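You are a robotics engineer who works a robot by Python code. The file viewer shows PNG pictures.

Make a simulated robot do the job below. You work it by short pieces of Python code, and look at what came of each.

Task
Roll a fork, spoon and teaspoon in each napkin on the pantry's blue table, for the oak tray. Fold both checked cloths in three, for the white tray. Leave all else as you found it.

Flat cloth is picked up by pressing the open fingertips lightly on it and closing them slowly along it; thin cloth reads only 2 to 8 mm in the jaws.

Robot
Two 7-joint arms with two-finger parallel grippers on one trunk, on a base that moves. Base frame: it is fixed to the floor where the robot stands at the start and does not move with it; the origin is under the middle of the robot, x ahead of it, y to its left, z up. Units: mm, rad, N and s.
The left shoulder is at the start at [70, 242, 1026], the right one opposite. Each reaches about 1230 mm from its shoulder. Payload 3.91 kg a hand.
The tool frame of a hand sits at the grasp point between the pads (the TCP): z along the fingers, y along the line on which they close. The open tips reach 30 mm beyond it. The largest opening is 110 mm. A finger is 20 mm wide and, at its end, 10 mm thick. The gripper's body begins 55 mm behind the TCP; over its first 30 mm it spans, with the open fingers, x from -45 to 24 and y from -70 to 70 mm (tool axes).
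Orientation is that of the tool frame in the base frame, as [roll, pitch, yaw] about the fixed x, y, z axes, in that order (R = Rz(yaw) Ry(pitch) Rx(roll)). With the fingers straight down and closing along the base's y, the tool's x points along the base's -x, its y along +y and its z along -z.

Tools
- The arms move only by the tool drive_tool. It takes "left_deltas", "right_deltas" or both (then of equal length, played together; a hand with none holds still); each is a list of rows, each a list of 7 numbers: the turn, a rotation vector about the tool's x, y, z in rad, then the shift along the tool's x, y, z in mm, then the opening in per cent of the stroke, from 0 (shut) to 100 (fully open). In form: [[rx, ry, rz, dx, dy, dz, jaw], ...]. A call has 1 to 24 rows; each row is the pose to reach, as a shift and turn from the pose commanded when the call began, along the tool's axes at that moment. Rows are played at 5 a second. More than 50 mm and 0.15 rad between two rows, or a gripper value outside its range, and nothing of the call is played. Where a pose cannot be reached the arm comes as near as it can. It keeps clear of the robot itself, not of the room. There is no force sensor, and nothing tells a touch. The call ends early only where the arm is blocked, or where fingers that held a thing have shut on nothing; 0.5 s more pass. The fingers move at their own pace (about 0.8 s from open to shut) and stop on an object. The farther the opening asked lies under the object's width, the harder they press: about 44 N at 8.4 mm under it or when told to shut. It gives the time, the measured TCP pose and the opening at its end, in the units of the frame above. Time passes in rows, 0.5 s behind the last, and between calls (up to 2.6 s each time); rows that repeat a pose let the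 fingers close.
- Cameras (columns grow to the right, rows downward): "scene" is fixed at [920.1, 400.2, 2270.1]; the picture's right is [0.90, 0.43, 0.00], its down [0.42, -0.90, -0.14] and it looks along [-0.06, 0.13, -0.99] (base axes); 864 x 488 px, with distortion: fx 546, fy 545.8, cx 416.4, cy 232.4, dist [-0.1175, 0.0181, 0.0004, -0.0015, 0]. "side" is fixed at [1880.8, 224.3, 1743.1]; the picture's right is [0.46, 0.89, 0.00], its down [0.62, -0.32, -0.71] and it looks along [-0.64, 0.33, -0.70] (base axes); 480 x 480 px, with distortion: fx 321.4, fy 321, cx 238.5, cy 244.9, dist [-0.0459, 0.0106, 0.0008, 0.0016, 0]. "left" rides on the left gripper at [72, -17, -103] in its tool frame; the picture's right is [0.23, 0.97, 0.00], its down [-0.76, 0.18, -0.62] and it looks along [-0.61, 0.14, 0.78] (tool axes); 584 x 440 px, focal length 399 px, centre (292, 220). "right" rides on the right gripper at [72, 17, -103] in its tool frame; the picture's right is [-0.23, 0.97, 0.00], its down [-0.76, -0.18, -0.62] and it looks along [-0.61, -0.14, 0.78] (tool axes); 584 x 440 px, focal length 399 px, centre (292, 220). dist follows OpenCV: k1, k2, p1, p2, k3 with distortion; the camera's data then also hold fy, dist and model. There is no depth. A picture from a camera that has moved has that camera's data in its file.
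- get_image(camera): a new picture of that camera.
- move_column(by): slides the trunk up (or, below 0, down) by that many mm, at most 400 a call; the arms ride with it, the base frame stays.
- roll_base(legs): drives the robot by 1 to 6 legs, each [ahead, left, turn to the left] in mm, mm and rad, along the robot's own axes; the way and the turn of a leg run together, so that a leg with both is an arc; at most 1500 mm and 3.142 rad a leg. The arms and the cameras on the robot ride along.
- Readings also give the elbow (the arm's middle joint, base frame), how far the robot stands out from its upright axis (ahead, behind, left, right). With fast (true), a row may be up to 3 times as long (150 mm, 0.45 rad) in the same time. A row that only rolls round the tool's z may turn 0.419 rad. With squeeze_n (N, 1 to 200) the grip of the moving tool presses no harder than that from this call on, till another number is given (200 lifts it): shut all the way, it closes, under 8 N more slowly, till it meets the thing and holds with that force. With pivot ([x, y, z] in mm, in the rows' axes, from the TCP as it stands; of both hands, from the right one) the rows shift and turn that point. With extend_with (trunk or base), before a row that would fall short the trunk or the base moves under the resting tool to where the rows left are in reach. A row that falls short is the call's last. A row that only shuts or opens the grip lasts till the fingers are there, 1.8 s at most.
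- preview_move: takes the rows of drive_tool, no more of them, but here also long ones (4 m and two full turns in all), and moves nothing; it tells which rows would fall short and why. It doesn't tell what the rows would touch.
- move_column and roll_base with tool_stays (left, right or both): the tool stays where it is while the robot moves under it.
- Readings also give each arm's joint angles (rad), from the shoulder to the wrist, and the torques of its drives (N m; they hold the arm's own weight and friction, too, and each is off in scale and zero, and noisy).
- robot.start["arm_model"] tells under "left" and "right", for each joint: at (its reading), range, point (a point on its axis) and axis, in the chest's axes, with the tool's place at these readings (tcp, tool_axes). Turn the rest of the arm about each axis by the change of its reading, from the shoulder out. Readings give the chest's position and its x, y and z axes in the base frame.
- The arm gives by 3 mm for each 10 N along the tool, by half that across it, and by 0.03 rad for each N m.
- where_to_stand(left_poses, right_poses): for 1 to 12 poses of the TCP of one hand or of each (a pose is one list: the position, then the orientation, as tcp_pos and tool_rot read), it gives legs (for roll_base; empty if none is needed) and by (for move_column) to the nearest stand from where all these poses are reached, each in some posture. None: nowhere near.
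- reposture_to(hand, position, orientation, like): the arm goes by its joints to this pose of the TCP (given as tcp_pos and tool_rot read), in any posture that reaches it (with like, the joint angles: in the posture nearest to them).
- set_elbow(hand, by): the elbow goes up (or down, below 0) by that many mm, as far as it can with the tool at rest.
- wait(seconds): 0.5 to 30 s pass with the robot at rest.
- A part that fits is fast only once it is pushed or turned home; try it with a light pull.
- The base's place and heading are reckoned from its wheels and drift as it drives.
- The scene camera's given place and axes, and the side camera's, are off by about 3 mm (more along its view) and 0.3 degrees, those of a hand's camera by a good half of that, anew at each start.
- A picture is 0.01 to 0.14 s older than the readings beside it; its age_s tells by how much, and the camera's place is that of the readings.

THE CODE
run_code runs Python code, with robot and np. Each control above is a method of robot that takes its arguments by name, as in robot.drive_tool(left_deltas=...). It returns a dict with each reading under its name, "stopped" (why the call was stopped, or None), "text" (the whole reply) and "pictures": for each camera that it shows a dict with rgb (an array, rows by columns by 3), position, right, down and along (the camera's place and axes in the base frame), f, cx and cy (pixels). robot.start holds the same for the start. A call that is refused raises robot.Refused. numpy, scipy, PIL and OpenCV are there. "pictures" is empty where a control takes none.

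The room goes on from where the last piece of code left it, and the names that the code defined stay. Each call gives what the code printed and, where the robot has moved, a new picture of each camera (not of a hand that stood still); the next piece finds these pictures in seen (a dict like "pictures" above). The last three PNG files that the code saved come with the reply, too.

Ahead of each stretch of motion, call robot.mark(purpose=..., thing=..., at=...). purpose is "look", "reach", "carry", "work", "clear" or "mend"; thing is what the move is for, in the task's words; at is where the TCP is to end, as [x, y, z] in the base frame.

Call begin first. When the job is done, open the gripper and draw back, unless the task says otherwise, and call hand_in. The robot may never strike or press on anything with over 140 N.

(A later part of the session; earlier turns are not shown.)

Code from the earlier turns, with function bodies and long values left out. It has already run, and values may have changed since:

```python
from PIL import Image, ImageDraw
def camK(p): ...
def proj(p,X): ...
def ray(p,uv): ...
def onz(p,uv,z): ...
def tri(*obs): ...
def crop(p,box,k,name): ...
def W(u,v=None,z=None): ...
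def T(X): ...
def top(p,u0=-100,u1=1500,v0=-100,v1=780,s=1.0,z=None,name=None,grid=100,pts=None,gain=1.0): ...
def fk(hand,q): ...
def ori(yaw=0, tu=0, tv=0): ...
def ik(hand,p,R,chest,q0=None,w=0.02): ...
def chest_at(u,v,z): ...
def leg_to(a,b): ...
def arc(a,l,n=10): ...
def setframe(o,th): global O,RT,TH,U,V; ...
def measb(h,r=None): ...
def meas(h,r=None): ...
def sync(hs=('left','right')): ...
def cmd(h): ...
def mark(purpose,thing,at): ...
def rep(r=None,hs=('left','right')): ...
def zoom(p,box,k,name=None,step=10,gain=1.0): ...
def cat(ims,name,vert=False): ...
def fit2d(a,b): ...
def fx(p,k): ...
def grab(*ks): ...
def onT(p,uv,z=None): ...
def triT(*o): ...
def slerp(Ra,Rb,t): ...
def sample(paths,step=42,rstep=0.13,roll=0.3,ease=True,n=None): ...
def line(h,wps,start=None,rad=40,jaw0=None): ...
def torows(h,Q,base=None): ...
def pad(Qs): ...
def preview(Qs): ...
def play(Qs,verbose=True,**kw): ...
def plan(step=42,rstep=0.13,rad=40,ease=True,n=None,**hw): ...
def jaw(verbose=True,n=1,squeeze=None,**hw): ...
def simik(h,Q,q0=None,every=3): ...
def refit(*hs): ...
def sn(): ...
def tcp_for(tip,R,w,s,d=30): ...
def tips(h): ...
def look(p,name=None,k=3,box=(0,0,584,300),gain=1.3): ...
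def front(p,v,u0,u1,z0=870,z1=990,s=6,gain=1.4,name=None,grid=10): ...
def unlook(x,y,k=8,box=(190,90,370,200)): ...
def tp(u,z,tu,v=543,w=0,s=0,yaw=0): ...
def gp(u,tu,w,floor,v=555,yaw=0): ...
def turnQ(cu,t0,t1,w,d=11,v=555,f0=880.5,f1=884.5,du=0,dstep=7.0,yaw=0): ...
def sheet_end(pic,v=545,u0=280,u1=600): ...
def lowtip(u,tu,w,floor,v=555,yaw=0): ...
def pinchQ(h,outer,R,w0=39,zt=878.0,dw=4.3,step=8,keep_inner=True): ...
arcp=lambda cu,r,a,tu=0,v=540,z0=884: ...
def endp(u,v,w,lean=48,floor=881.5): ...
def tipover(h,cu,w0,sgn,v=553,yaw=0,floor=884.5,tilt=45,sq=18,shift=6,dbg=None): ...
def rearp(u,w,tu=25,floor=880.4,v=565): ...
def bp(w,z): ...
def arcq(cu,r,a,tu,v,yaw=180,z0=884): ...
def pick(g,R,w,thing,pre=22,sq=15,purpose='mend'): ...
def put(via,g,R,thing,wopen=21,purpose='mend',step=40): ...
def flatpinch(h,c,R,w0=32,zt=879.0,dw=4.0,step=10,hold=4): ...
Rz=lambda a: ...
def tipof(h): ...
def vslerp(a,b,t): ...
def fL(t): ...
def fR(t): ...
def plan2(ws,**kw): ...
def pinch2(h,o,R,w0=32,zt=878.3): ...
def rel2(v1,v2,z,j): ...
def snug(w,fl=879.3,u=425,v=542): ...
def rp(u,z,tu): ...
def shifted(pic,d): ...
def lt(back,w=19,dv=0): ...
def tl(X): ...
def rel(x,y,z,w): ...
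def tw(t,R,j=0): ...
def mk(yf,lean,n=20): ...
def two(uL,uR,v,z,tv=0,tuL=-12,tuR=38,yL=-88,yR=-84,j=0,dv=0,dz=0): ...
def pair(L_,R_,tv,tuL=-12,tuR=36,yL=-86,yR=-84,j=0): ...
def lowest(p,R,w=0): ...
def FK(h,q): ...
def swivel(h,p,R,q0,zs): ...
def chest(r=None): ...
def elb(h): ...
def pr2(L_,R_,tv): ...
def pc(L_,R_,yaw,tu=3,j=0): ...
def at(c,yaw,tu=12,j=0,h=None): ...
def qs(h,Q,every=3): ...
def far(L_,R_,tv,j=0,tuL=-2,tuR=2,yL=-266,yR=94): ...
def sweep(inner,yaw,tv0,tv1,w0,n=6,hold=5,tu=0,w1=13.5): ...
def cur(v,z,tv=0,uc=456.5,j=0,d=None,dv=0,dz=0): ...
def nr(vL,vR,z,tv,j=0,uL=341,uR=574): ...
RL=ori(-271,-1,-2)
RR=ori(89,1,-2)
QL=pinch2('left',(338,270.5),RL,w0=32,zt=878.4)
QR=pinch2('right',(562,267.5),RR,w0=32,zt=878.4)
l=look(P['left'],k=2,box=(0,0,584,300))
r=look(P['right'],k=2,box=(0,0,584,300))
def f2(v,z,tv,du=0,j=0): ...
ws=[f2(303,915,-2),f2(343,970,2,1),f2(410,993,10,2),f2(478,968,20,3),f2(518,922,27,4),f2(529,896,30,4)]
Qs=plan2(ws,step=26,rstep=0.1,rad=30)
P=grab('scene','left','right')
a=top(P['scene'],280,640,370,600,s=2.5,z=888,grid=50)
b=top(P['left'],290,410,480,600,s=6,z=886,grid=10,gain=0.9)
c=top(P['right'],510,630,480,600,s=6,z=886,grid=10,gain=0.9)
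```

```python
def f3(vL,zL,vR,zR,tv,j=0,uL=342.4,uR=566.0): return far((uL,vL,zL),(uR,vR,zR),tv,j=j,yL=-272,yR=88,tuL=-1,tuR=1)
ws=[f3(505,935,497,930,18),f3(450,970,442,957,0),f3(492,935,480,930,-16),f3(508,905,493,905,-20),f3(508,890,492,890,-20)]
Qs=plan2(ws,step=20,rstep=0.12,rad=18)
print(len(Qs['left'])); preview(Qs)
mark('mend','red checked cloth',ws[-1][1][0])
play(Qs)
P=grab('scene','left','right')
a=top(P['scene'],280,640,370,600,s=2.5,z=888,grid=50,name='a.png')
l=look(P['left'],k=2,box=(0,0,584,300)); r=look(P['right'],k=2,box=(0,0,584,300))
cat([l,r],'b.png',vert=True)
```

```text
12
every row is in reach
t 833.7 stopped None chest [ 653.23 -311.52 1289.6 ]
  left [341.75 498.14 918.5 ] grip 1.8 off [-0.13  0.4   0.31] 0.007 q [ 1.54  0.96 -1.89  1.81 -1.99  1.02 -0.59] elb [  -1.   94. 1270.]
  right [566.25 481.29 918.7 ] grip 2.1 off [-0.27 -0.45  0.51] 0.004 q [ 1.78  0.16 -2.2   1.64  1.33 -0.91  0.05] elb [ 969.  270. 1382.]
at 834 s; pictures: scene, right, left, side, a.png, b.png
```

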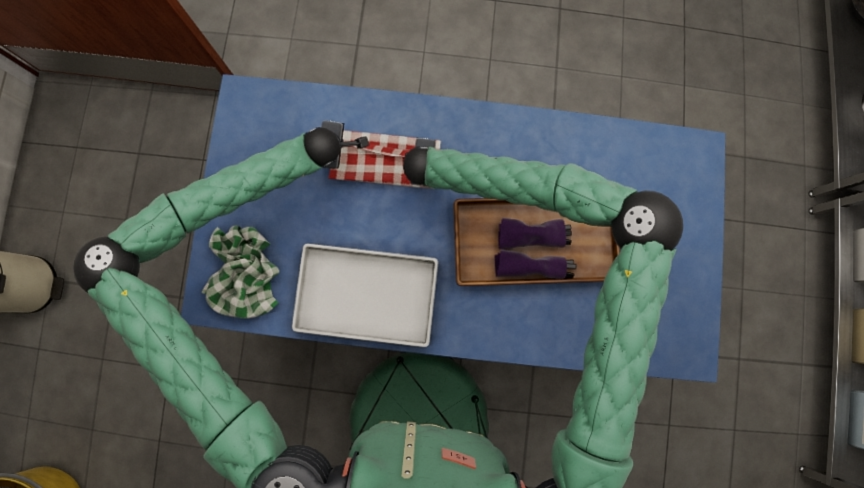

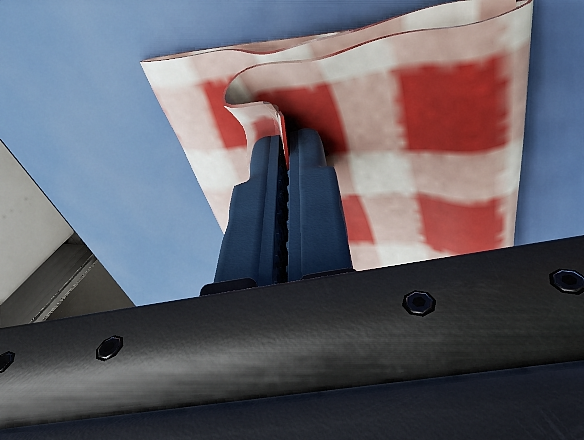

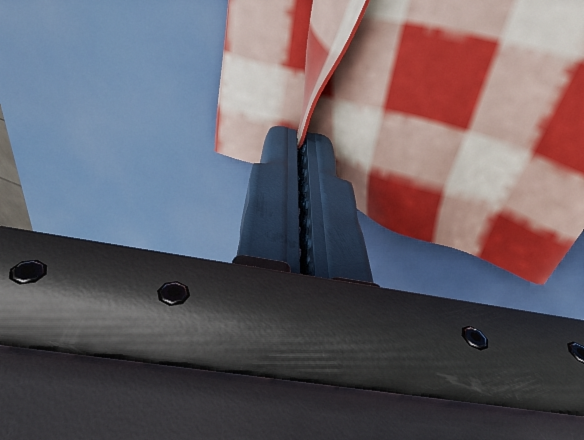

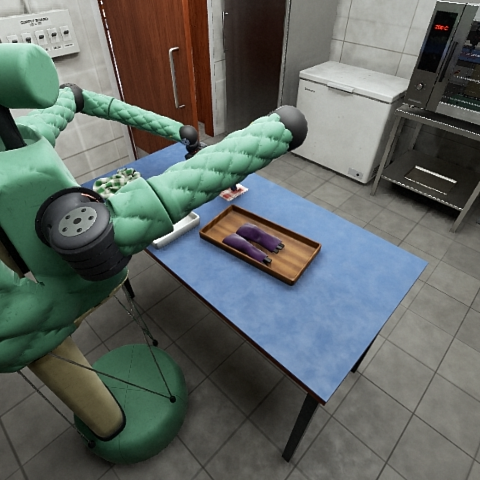

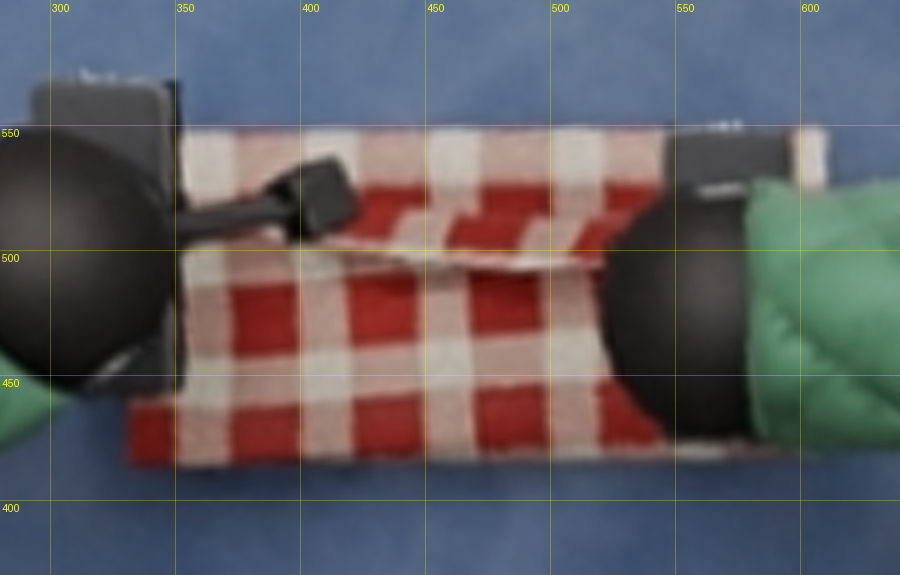

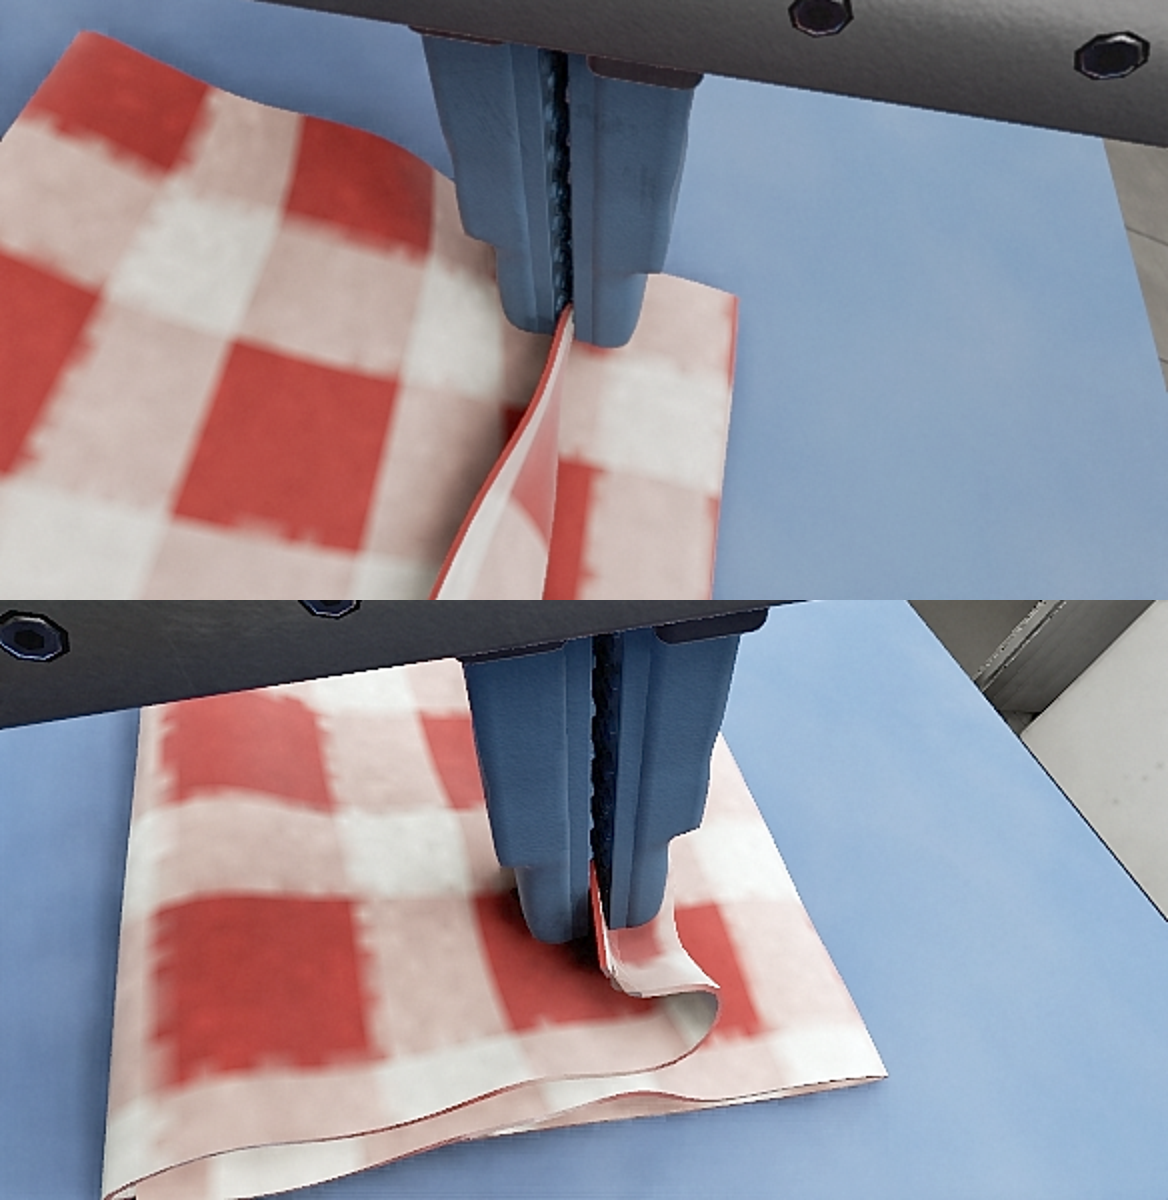

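```python
ws=[f3(520,899,512,899,2,uL=344,uR=568),f3(533,894,536,894,25,uL=345,uR=569)]
Qs=plan2(ws,step=12,rstep=0.12,rad=10)
mark('work','red checked cloth',ws[-1][1][0])
play(Qs)
P=grab('scene','left','right')
a=top(P['scene'],280,640,370,600,s=2.5,z=888,grid=50,name='a.png')
l=look(P['left'],k=2,box=(0,0,584,300)); r=look(P['right'],k=2,box=(0,0,584,300))
cat([l,r],'b.png',vert=True)
```

```text
t 836.0 stopped None chest [ 653.6 -309.1 1288.3]
  left [344.91 545.75 921.8 ] grip 1.8 off [0.43 0.07 0.61] 0.004 q [ 1.53  0.69 -1.87  1.26 -1.26  1.6  -1.04] elb [ 111.  197. 1261.]
  right [569.42 548.32 921.8 ] grip 2.1 off [-0.11 -0.36  0.61] 0.003 q [ 1.55  0.07 -1.96  0.99  2.11 -1.5  -0.73] elb [ 915.  280. 1265.]
at 836 s; pictures: scene, right, left, side, a.png, b.png
```

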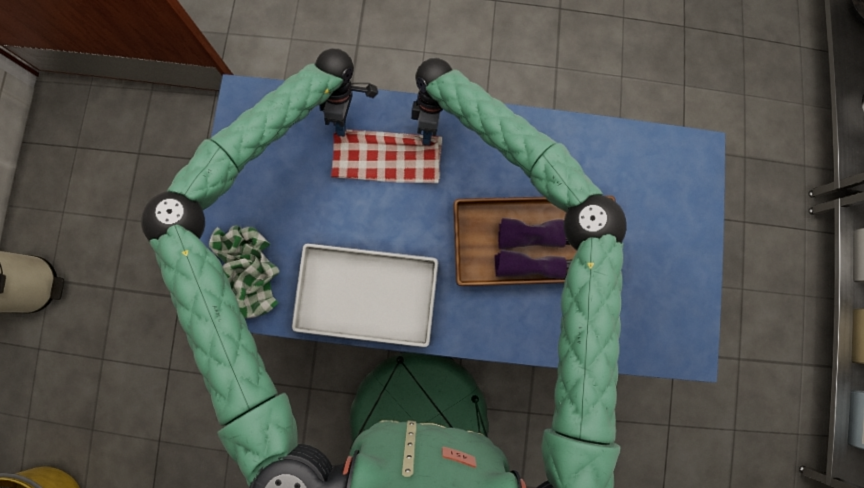

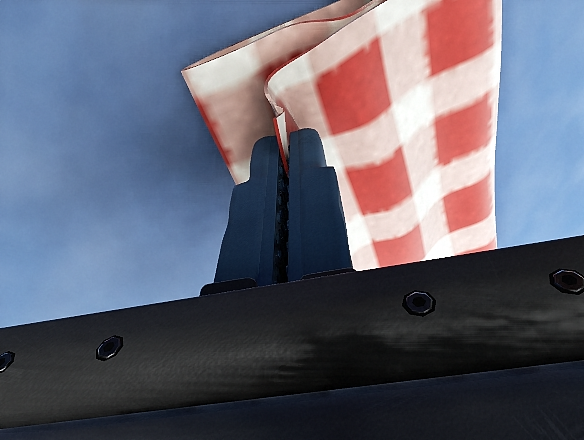

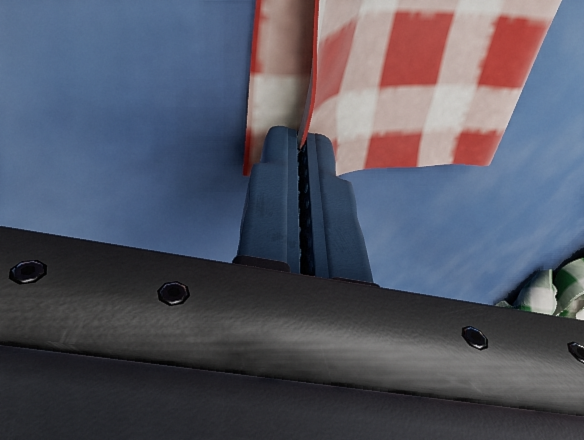

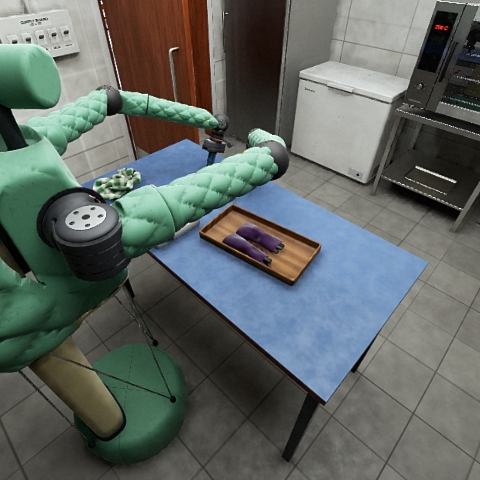

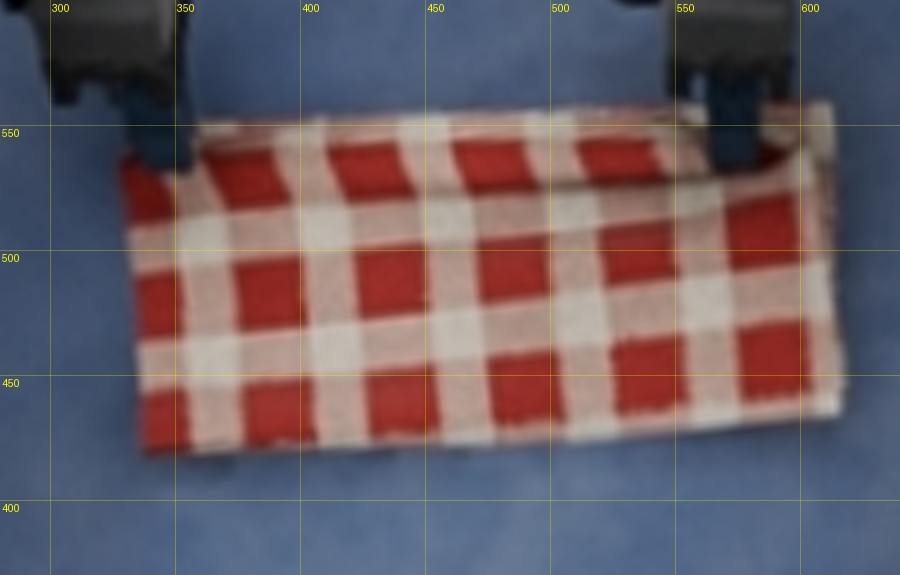

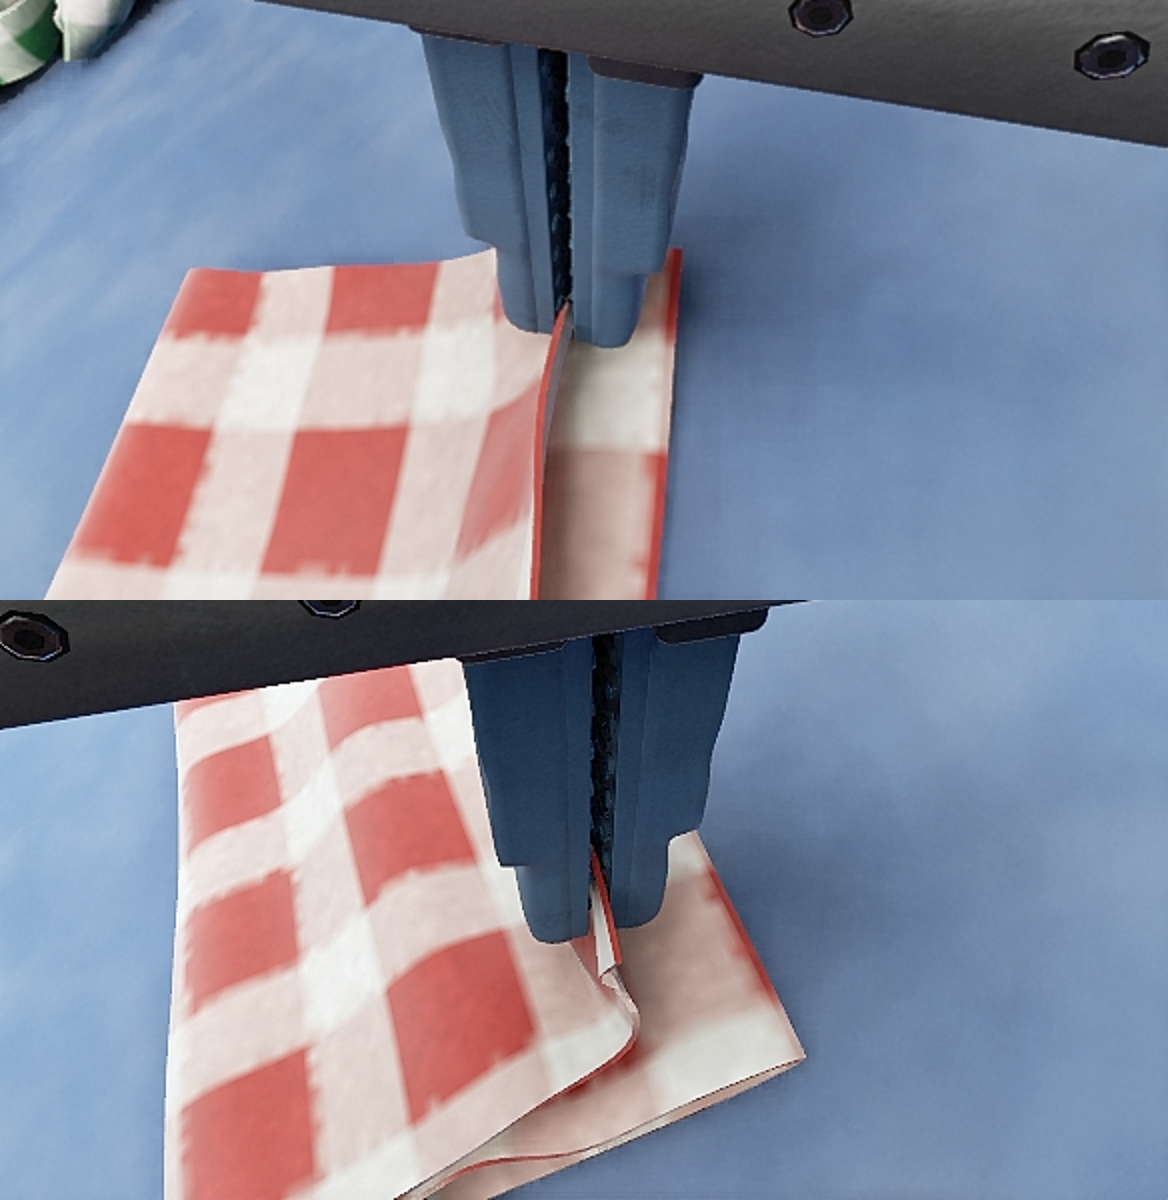

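```python
w=f3(534,893,524,893,22,uL=345,uR=569)
Qs=plan2([w],step=8)
play(Qs,verbose=False)
ws=[f3(535,895,526,895,20,uL=345,uR=569,j=13),f3(535,896,527,896,18,uL=345,uR=569,j=16),f3(538,898,535,899,12,uL=346,uR=571,j=27),f3(538,899,543,901,6,uL=347,uR=573,j=36),f3(538,899,544,901,5,uL=347,uR=574,j=36)]
mark('reach','red checked cloth',ws[-1][1][0])
play({'left':[w[0] for w in ws],'right':[w[1] for w in ws]})
P=grab('scene','left','right')
a=top(P['scene'],280,640,370,600,s=2.5,z=888,grid=50)
b=top(P['left'],290,410,480,600,s=6,z=887,grid=10,gain=0.9)
c=top(P['right'],510,630,480,600,s=6,z=887,grid=10,gain=0.9)
cat([a,b,c],'a.png')
l=look(P['left'],k=2,box=(0,0,584,300)); r=look(P['right'],k=2,box=(0,0,584,300))
cat([l,r],'b.png',vert=True)
```

```text
t 839.4 stopped None chest [ 653.83 -309.61 1287.9 ]
  left [346.94 540.61 930.4 ] grip 35.9 off [ 0.47 -0.    1.52] 0.006 q [ 1.57  0.8  -1.87  1.5  -1.49  1.32 -0.9 ] elb [  60.  158. 1277.]
  right [574.53 547.16 931.  ] grip 35.9 off [0.01 0.54 0.12] 0.004 q [ 1.66  0.14 -2.05  1.26  1.9  -1.19 -0.54] elb [ 956.  278. 1321.]
at 839 s; pictures: scene, right, left, side, b.png
```

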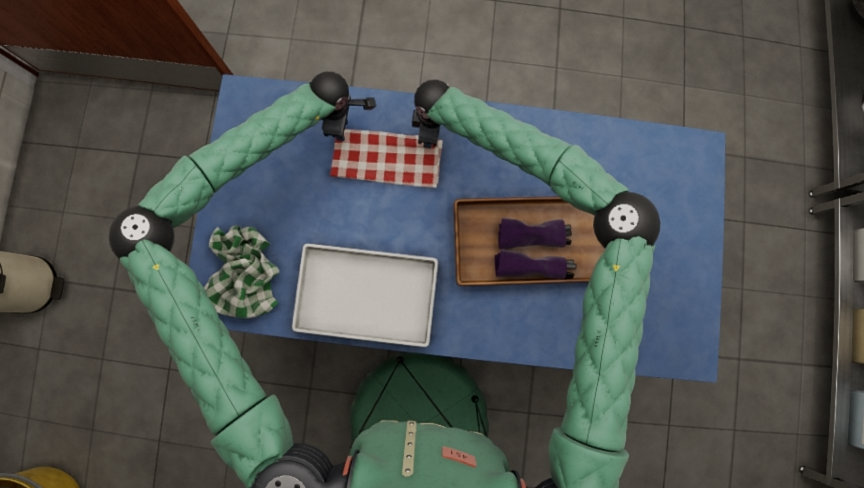

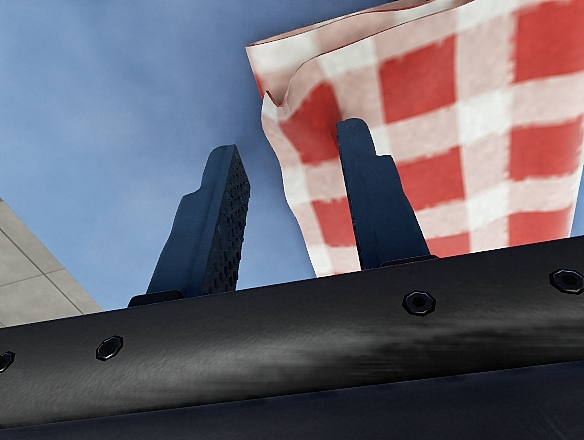

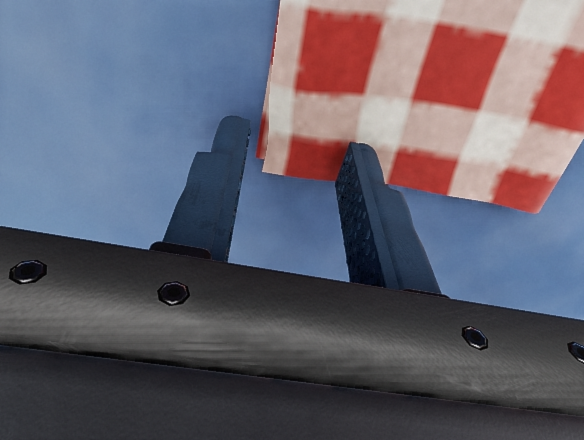

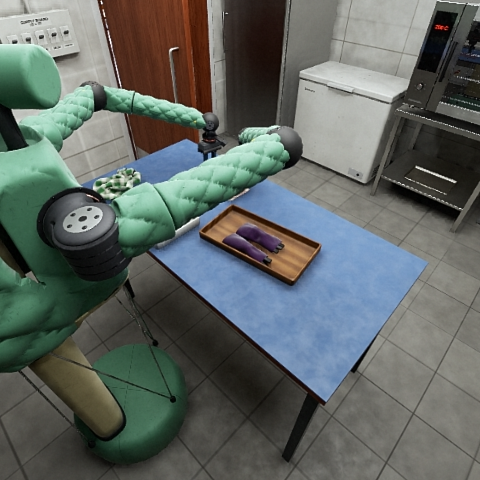

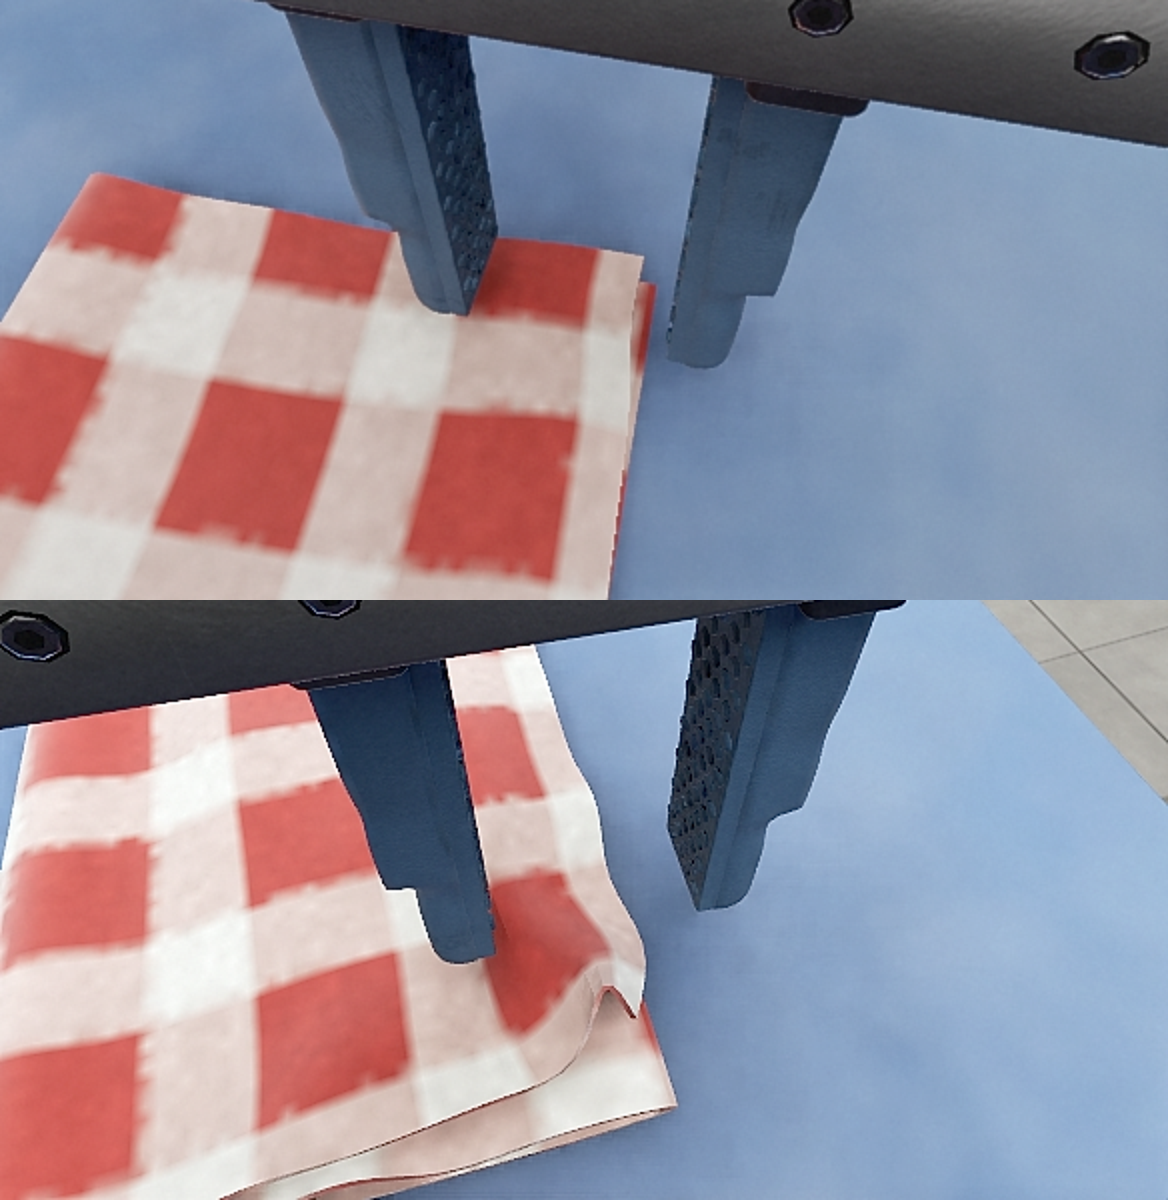

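View /workdir/runs/start0/a.png

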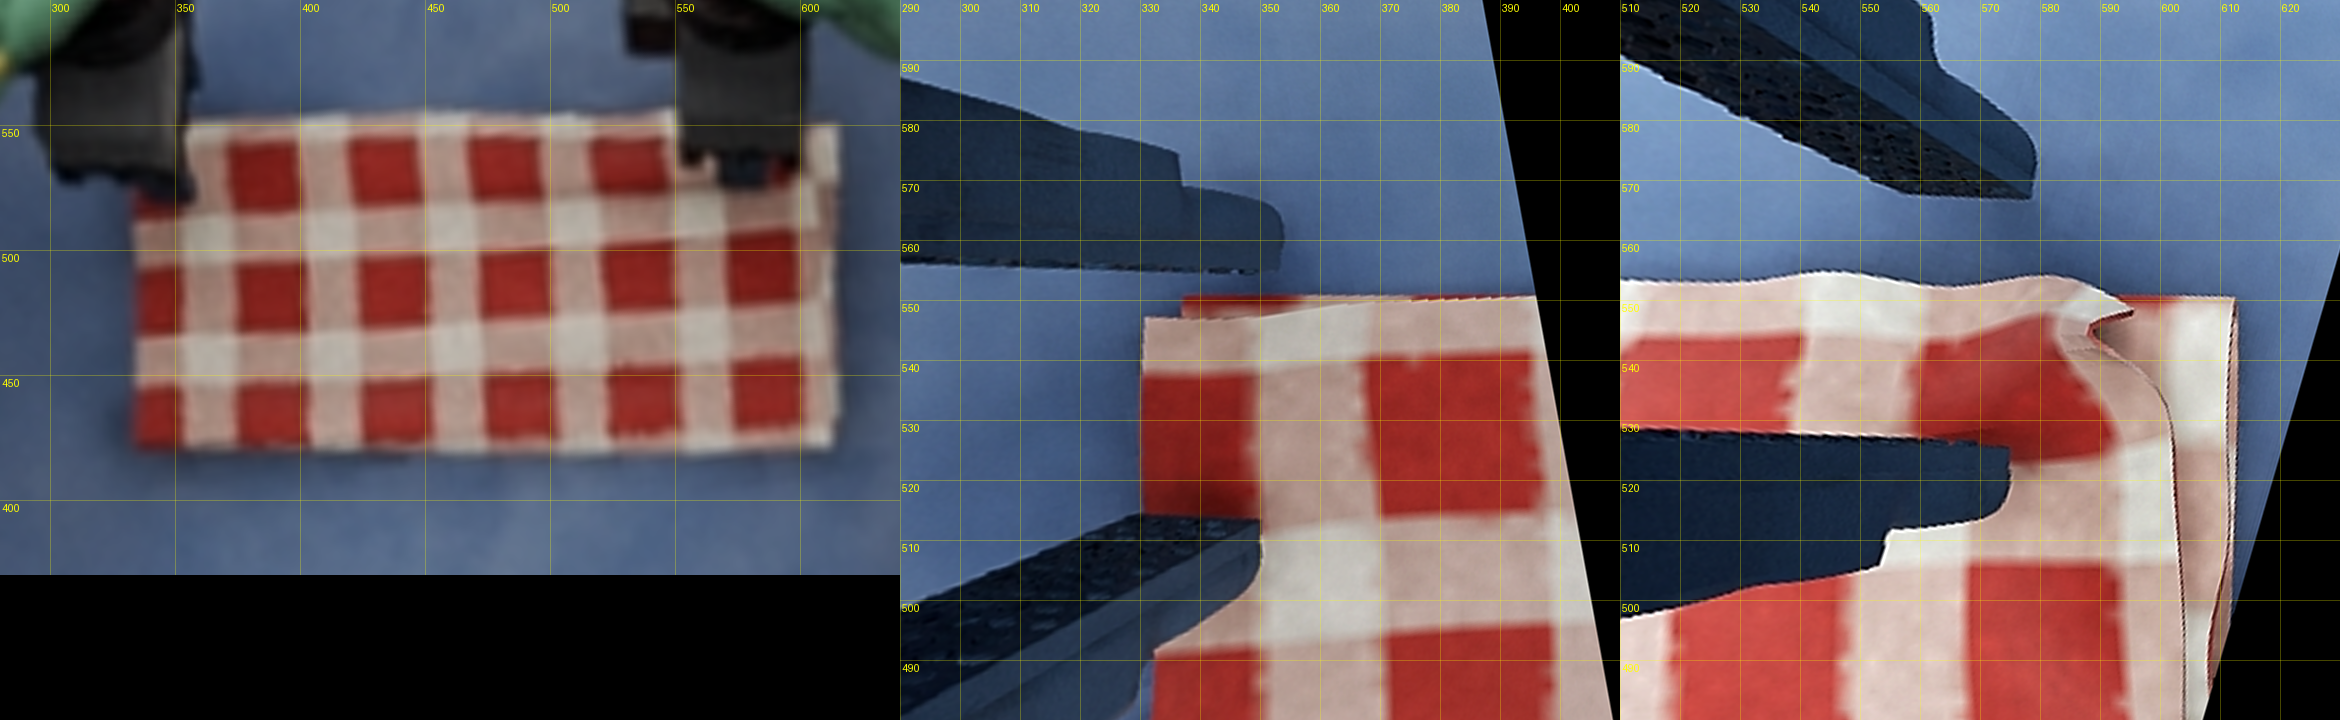

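```python
refit('left','right')
def down(h,inner,yaw,tv,w,zs):
    R=ori(yaw,0,tv); s=-1 if R[1,1]>0 else 1
    return [(tcp_for((inner[0],inner[1],z),R,w,s),R,w) for z in zs]
iL=(352,522,881.2); iR=(580,523,881.2)
QL=down('left',iL,-270,4.5,35,[894,886,882,881.2])+sweep(iL,-270,4.5,8,35)[1:]
QR=down('right',iR,90,4.5,35,[896,887,882,881.2])+sweep(iR,90,4.5,8,35)[1:]
mark('reach','red checked cloth',QR[-1][0])
play({'left':QL,'right':QR},squeeze_n=30)
P=grab('scene','left','right')
l=look(P['left'],k=2,box=(0,0,584,300)); r=look(P['right'],k=2,box=(0,0,584,300))
cat([l,r],'b.png',vert=True)
print(tipof('left'),tipof('right'))
```

```text
t 843.2 stopped None chest [ 654.35 -311.94 1290.3 ]
  left [352.79 532.55 914.9 ] grip 3.4 off [ 0.79 -0.31  4.33] 0.010 q [ 1.55  0.78 -1.89  1.47 -1.46  1.34 -0.89] elb [  71.  168. 1273.]
  right [579.55 533.43 912.2 ] grip 2.6 off [-0.45 -0.43  1.63] 0.004 q [ 1.63  0.14 -2.05  1.24  1.91 -1.22 -0.59] elb [ 955.  278. 1306.]
[352.   528.68 880.86] [580.   529.68 880.86]
at 843 s; pictures: scene, right, left, side, b.png
```

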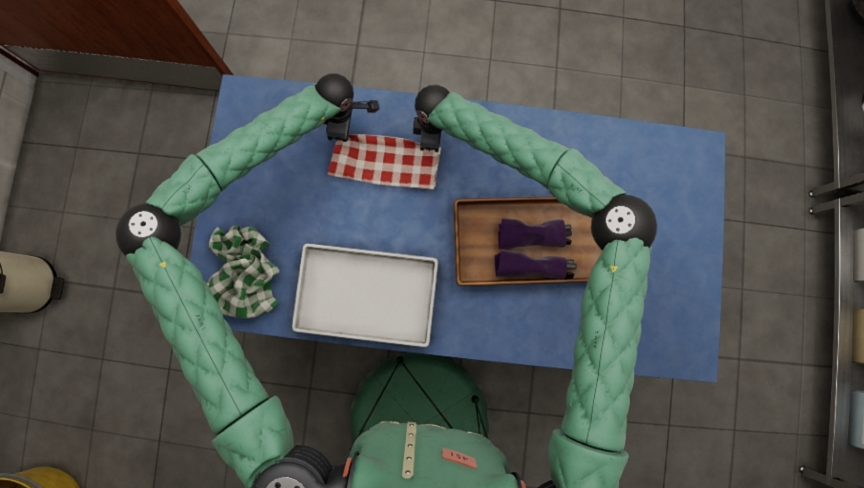

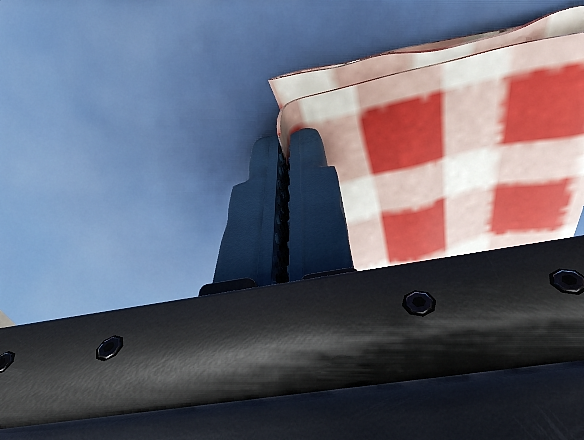

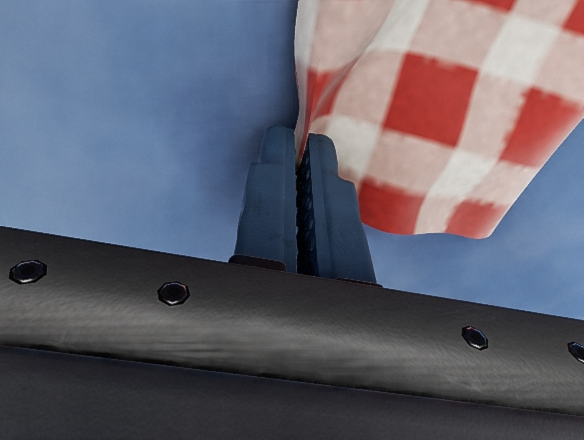

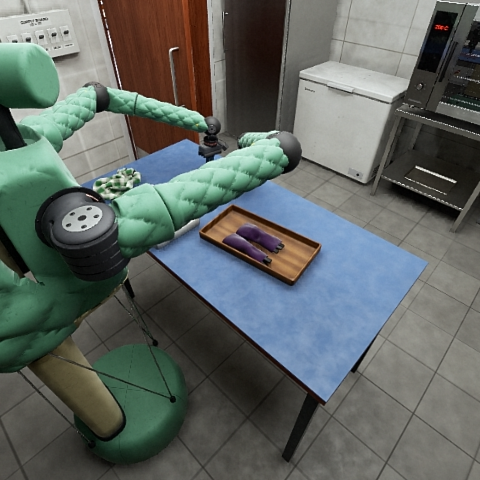

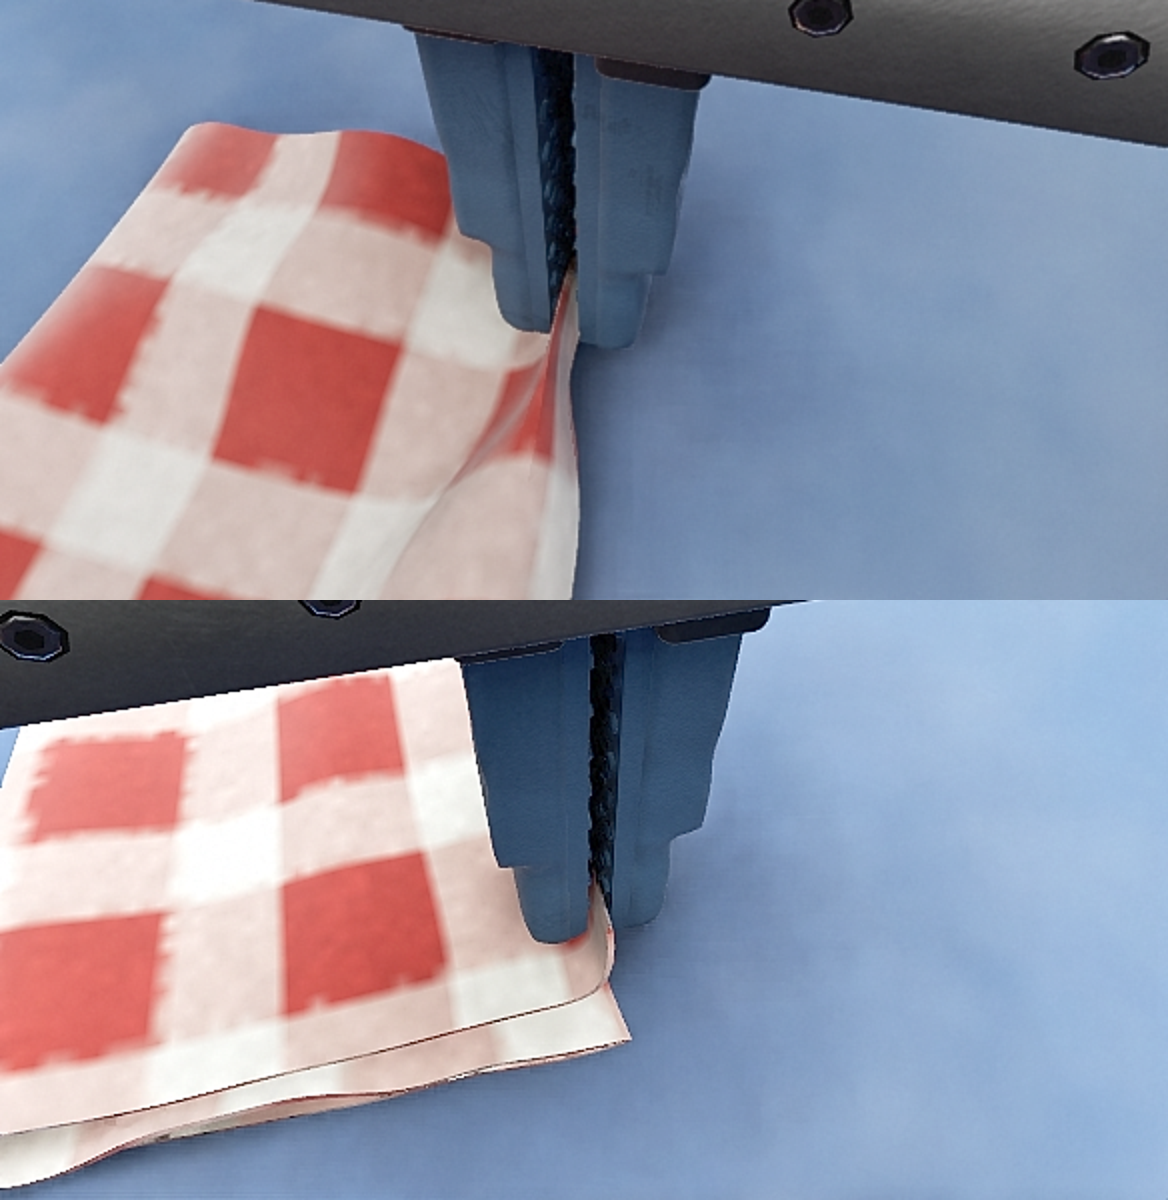

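```python
a=top(P['scene'],280,640,370,600,s=2.5,z=888,grid=50)
b=top(P['left'],290,410,460,580,s=6,z=885,grid=10,gain=0.9)
c=top(P['right'],520,640,460,580,s=6,z=883,grid=10,gain=0.9)
cat([a,b,c],'a.png')
l=look(P['left'],k=6,box=(220,0,400,200)); r=look(P['right'],k=6,box=(220,20,400,220))
cat([l,r],'b.png')
```

```text
at 843 s; pictures: none, as the robot has not moved
```

View /workdir/runs/start0/a.png

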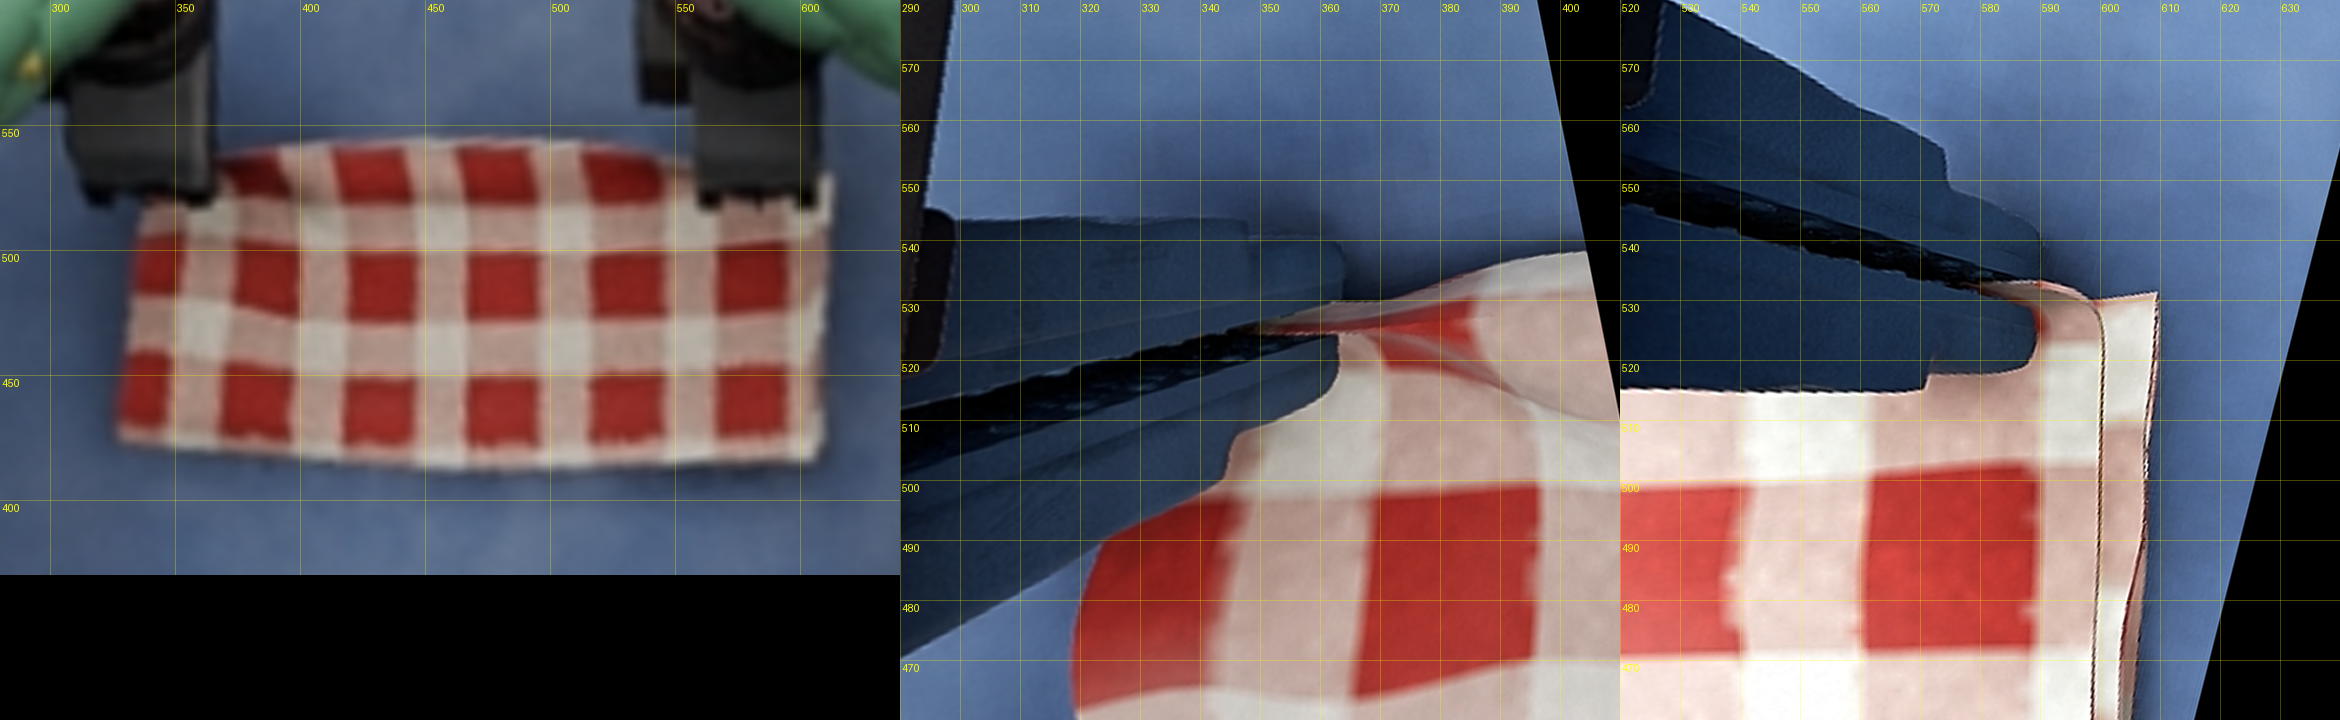

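View /workdir/runs/start0/b.png

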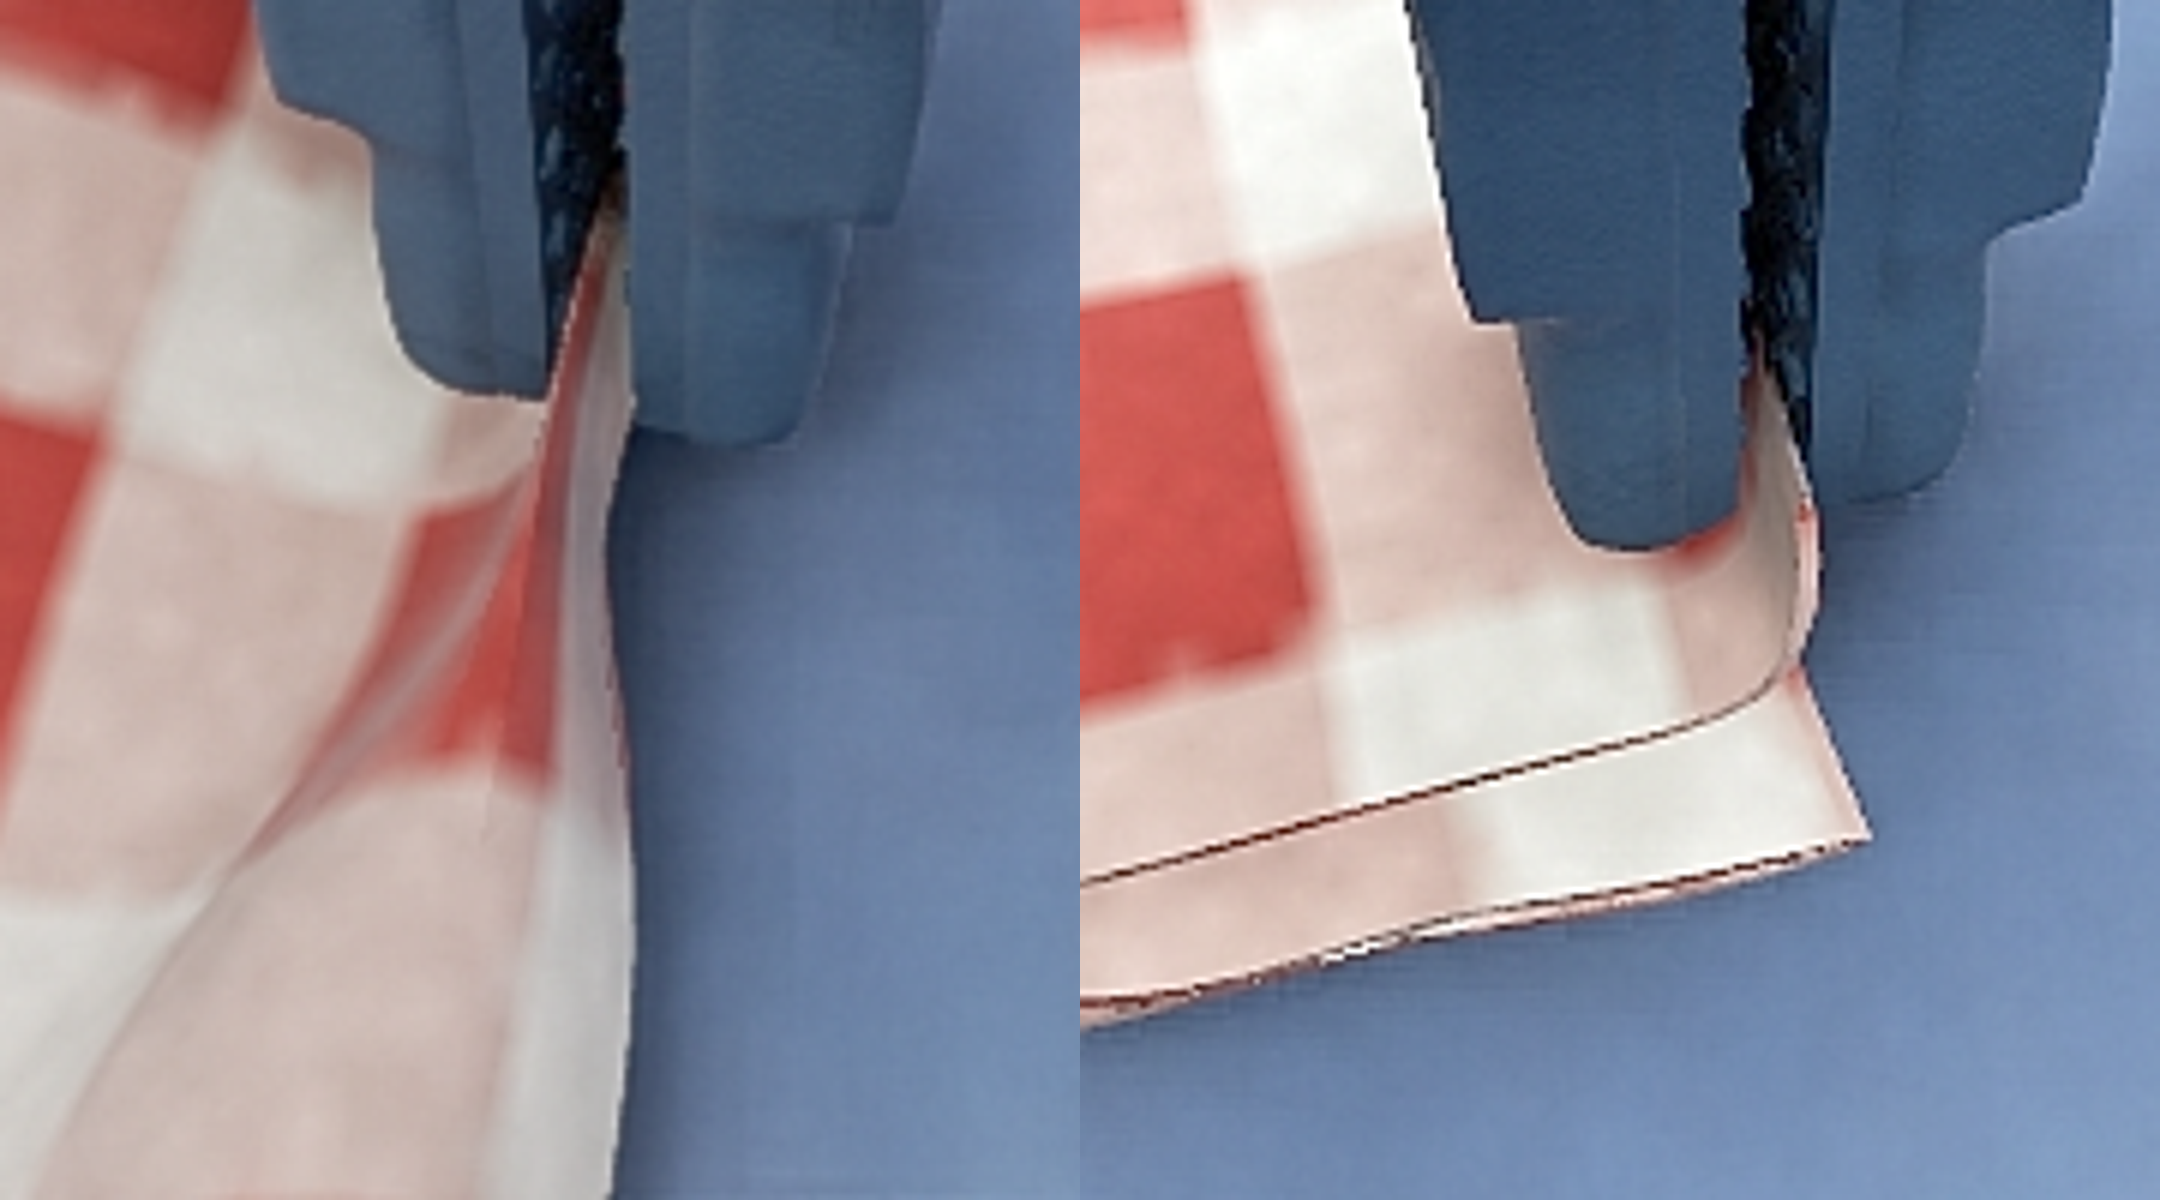

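```python
R1=ori(90,0,4); R2=ori(90,0,1.5); s=-1 if R2[1,1]>0 else 1
QR=[(tcp_for((580,527,888),R1,0,0),R1,0),(tcp_for((580,518,891),R1,0,0),R1,0),(tcp_for((580,507,891),R2,0,0),R2,0),(tcp_for((580,503,889),R2,0,0),R2,0)]
QR+=[(tcp_for((580,502,889),R2,w,s),R2,w) for w in (13,22,30,36,36)]
RL=ori(-270,0,14)
QL=sample({'left':line('left',[(tcp_for((352,526,903),RL,0,0),RL,0)])},n=5)['left']
mark('mend','red checked cloth',QR[-1][0])
play({'left':QL,'right':QR})
P=grab('scene','left','right')
a=top(P['scene'],280,640,370,600,s=2.5,z=888,grid=50)
c=top(P['right'],520,640,460,580,s=6,z=883,grid=10,gain=0.9)
cat([a,c],'a.png')
l=look(P['left'],k=5,box=(200,0,420,220)); r=look(P['right'],k=5,box=(200,0,420,220))
cat([l,r],'b.png')
```

```text
t 845.2 stopped None chest [ 654.14 -309.94 1289.5 ]
  left [352.01 532.74 932.6 ] grip 3.4 off [ 0.01 -0.52  0.49] 0.004 q [ 1.57  0.76 -1.88  1.44 -1.39  1.45 -0.91] elb [  79.  174. 1278.]
  right [579.99 520.35 918.7 ] grip 35.6 off [-0.01 -0.43  0.18] 0.005 q [ 1.68  0.17 -2.08  1.37  1.81 -1.11 -0.47] elb [ 970.  276. 1332.]
at 845 s; pictures: scene, right, left, side, a.png
```

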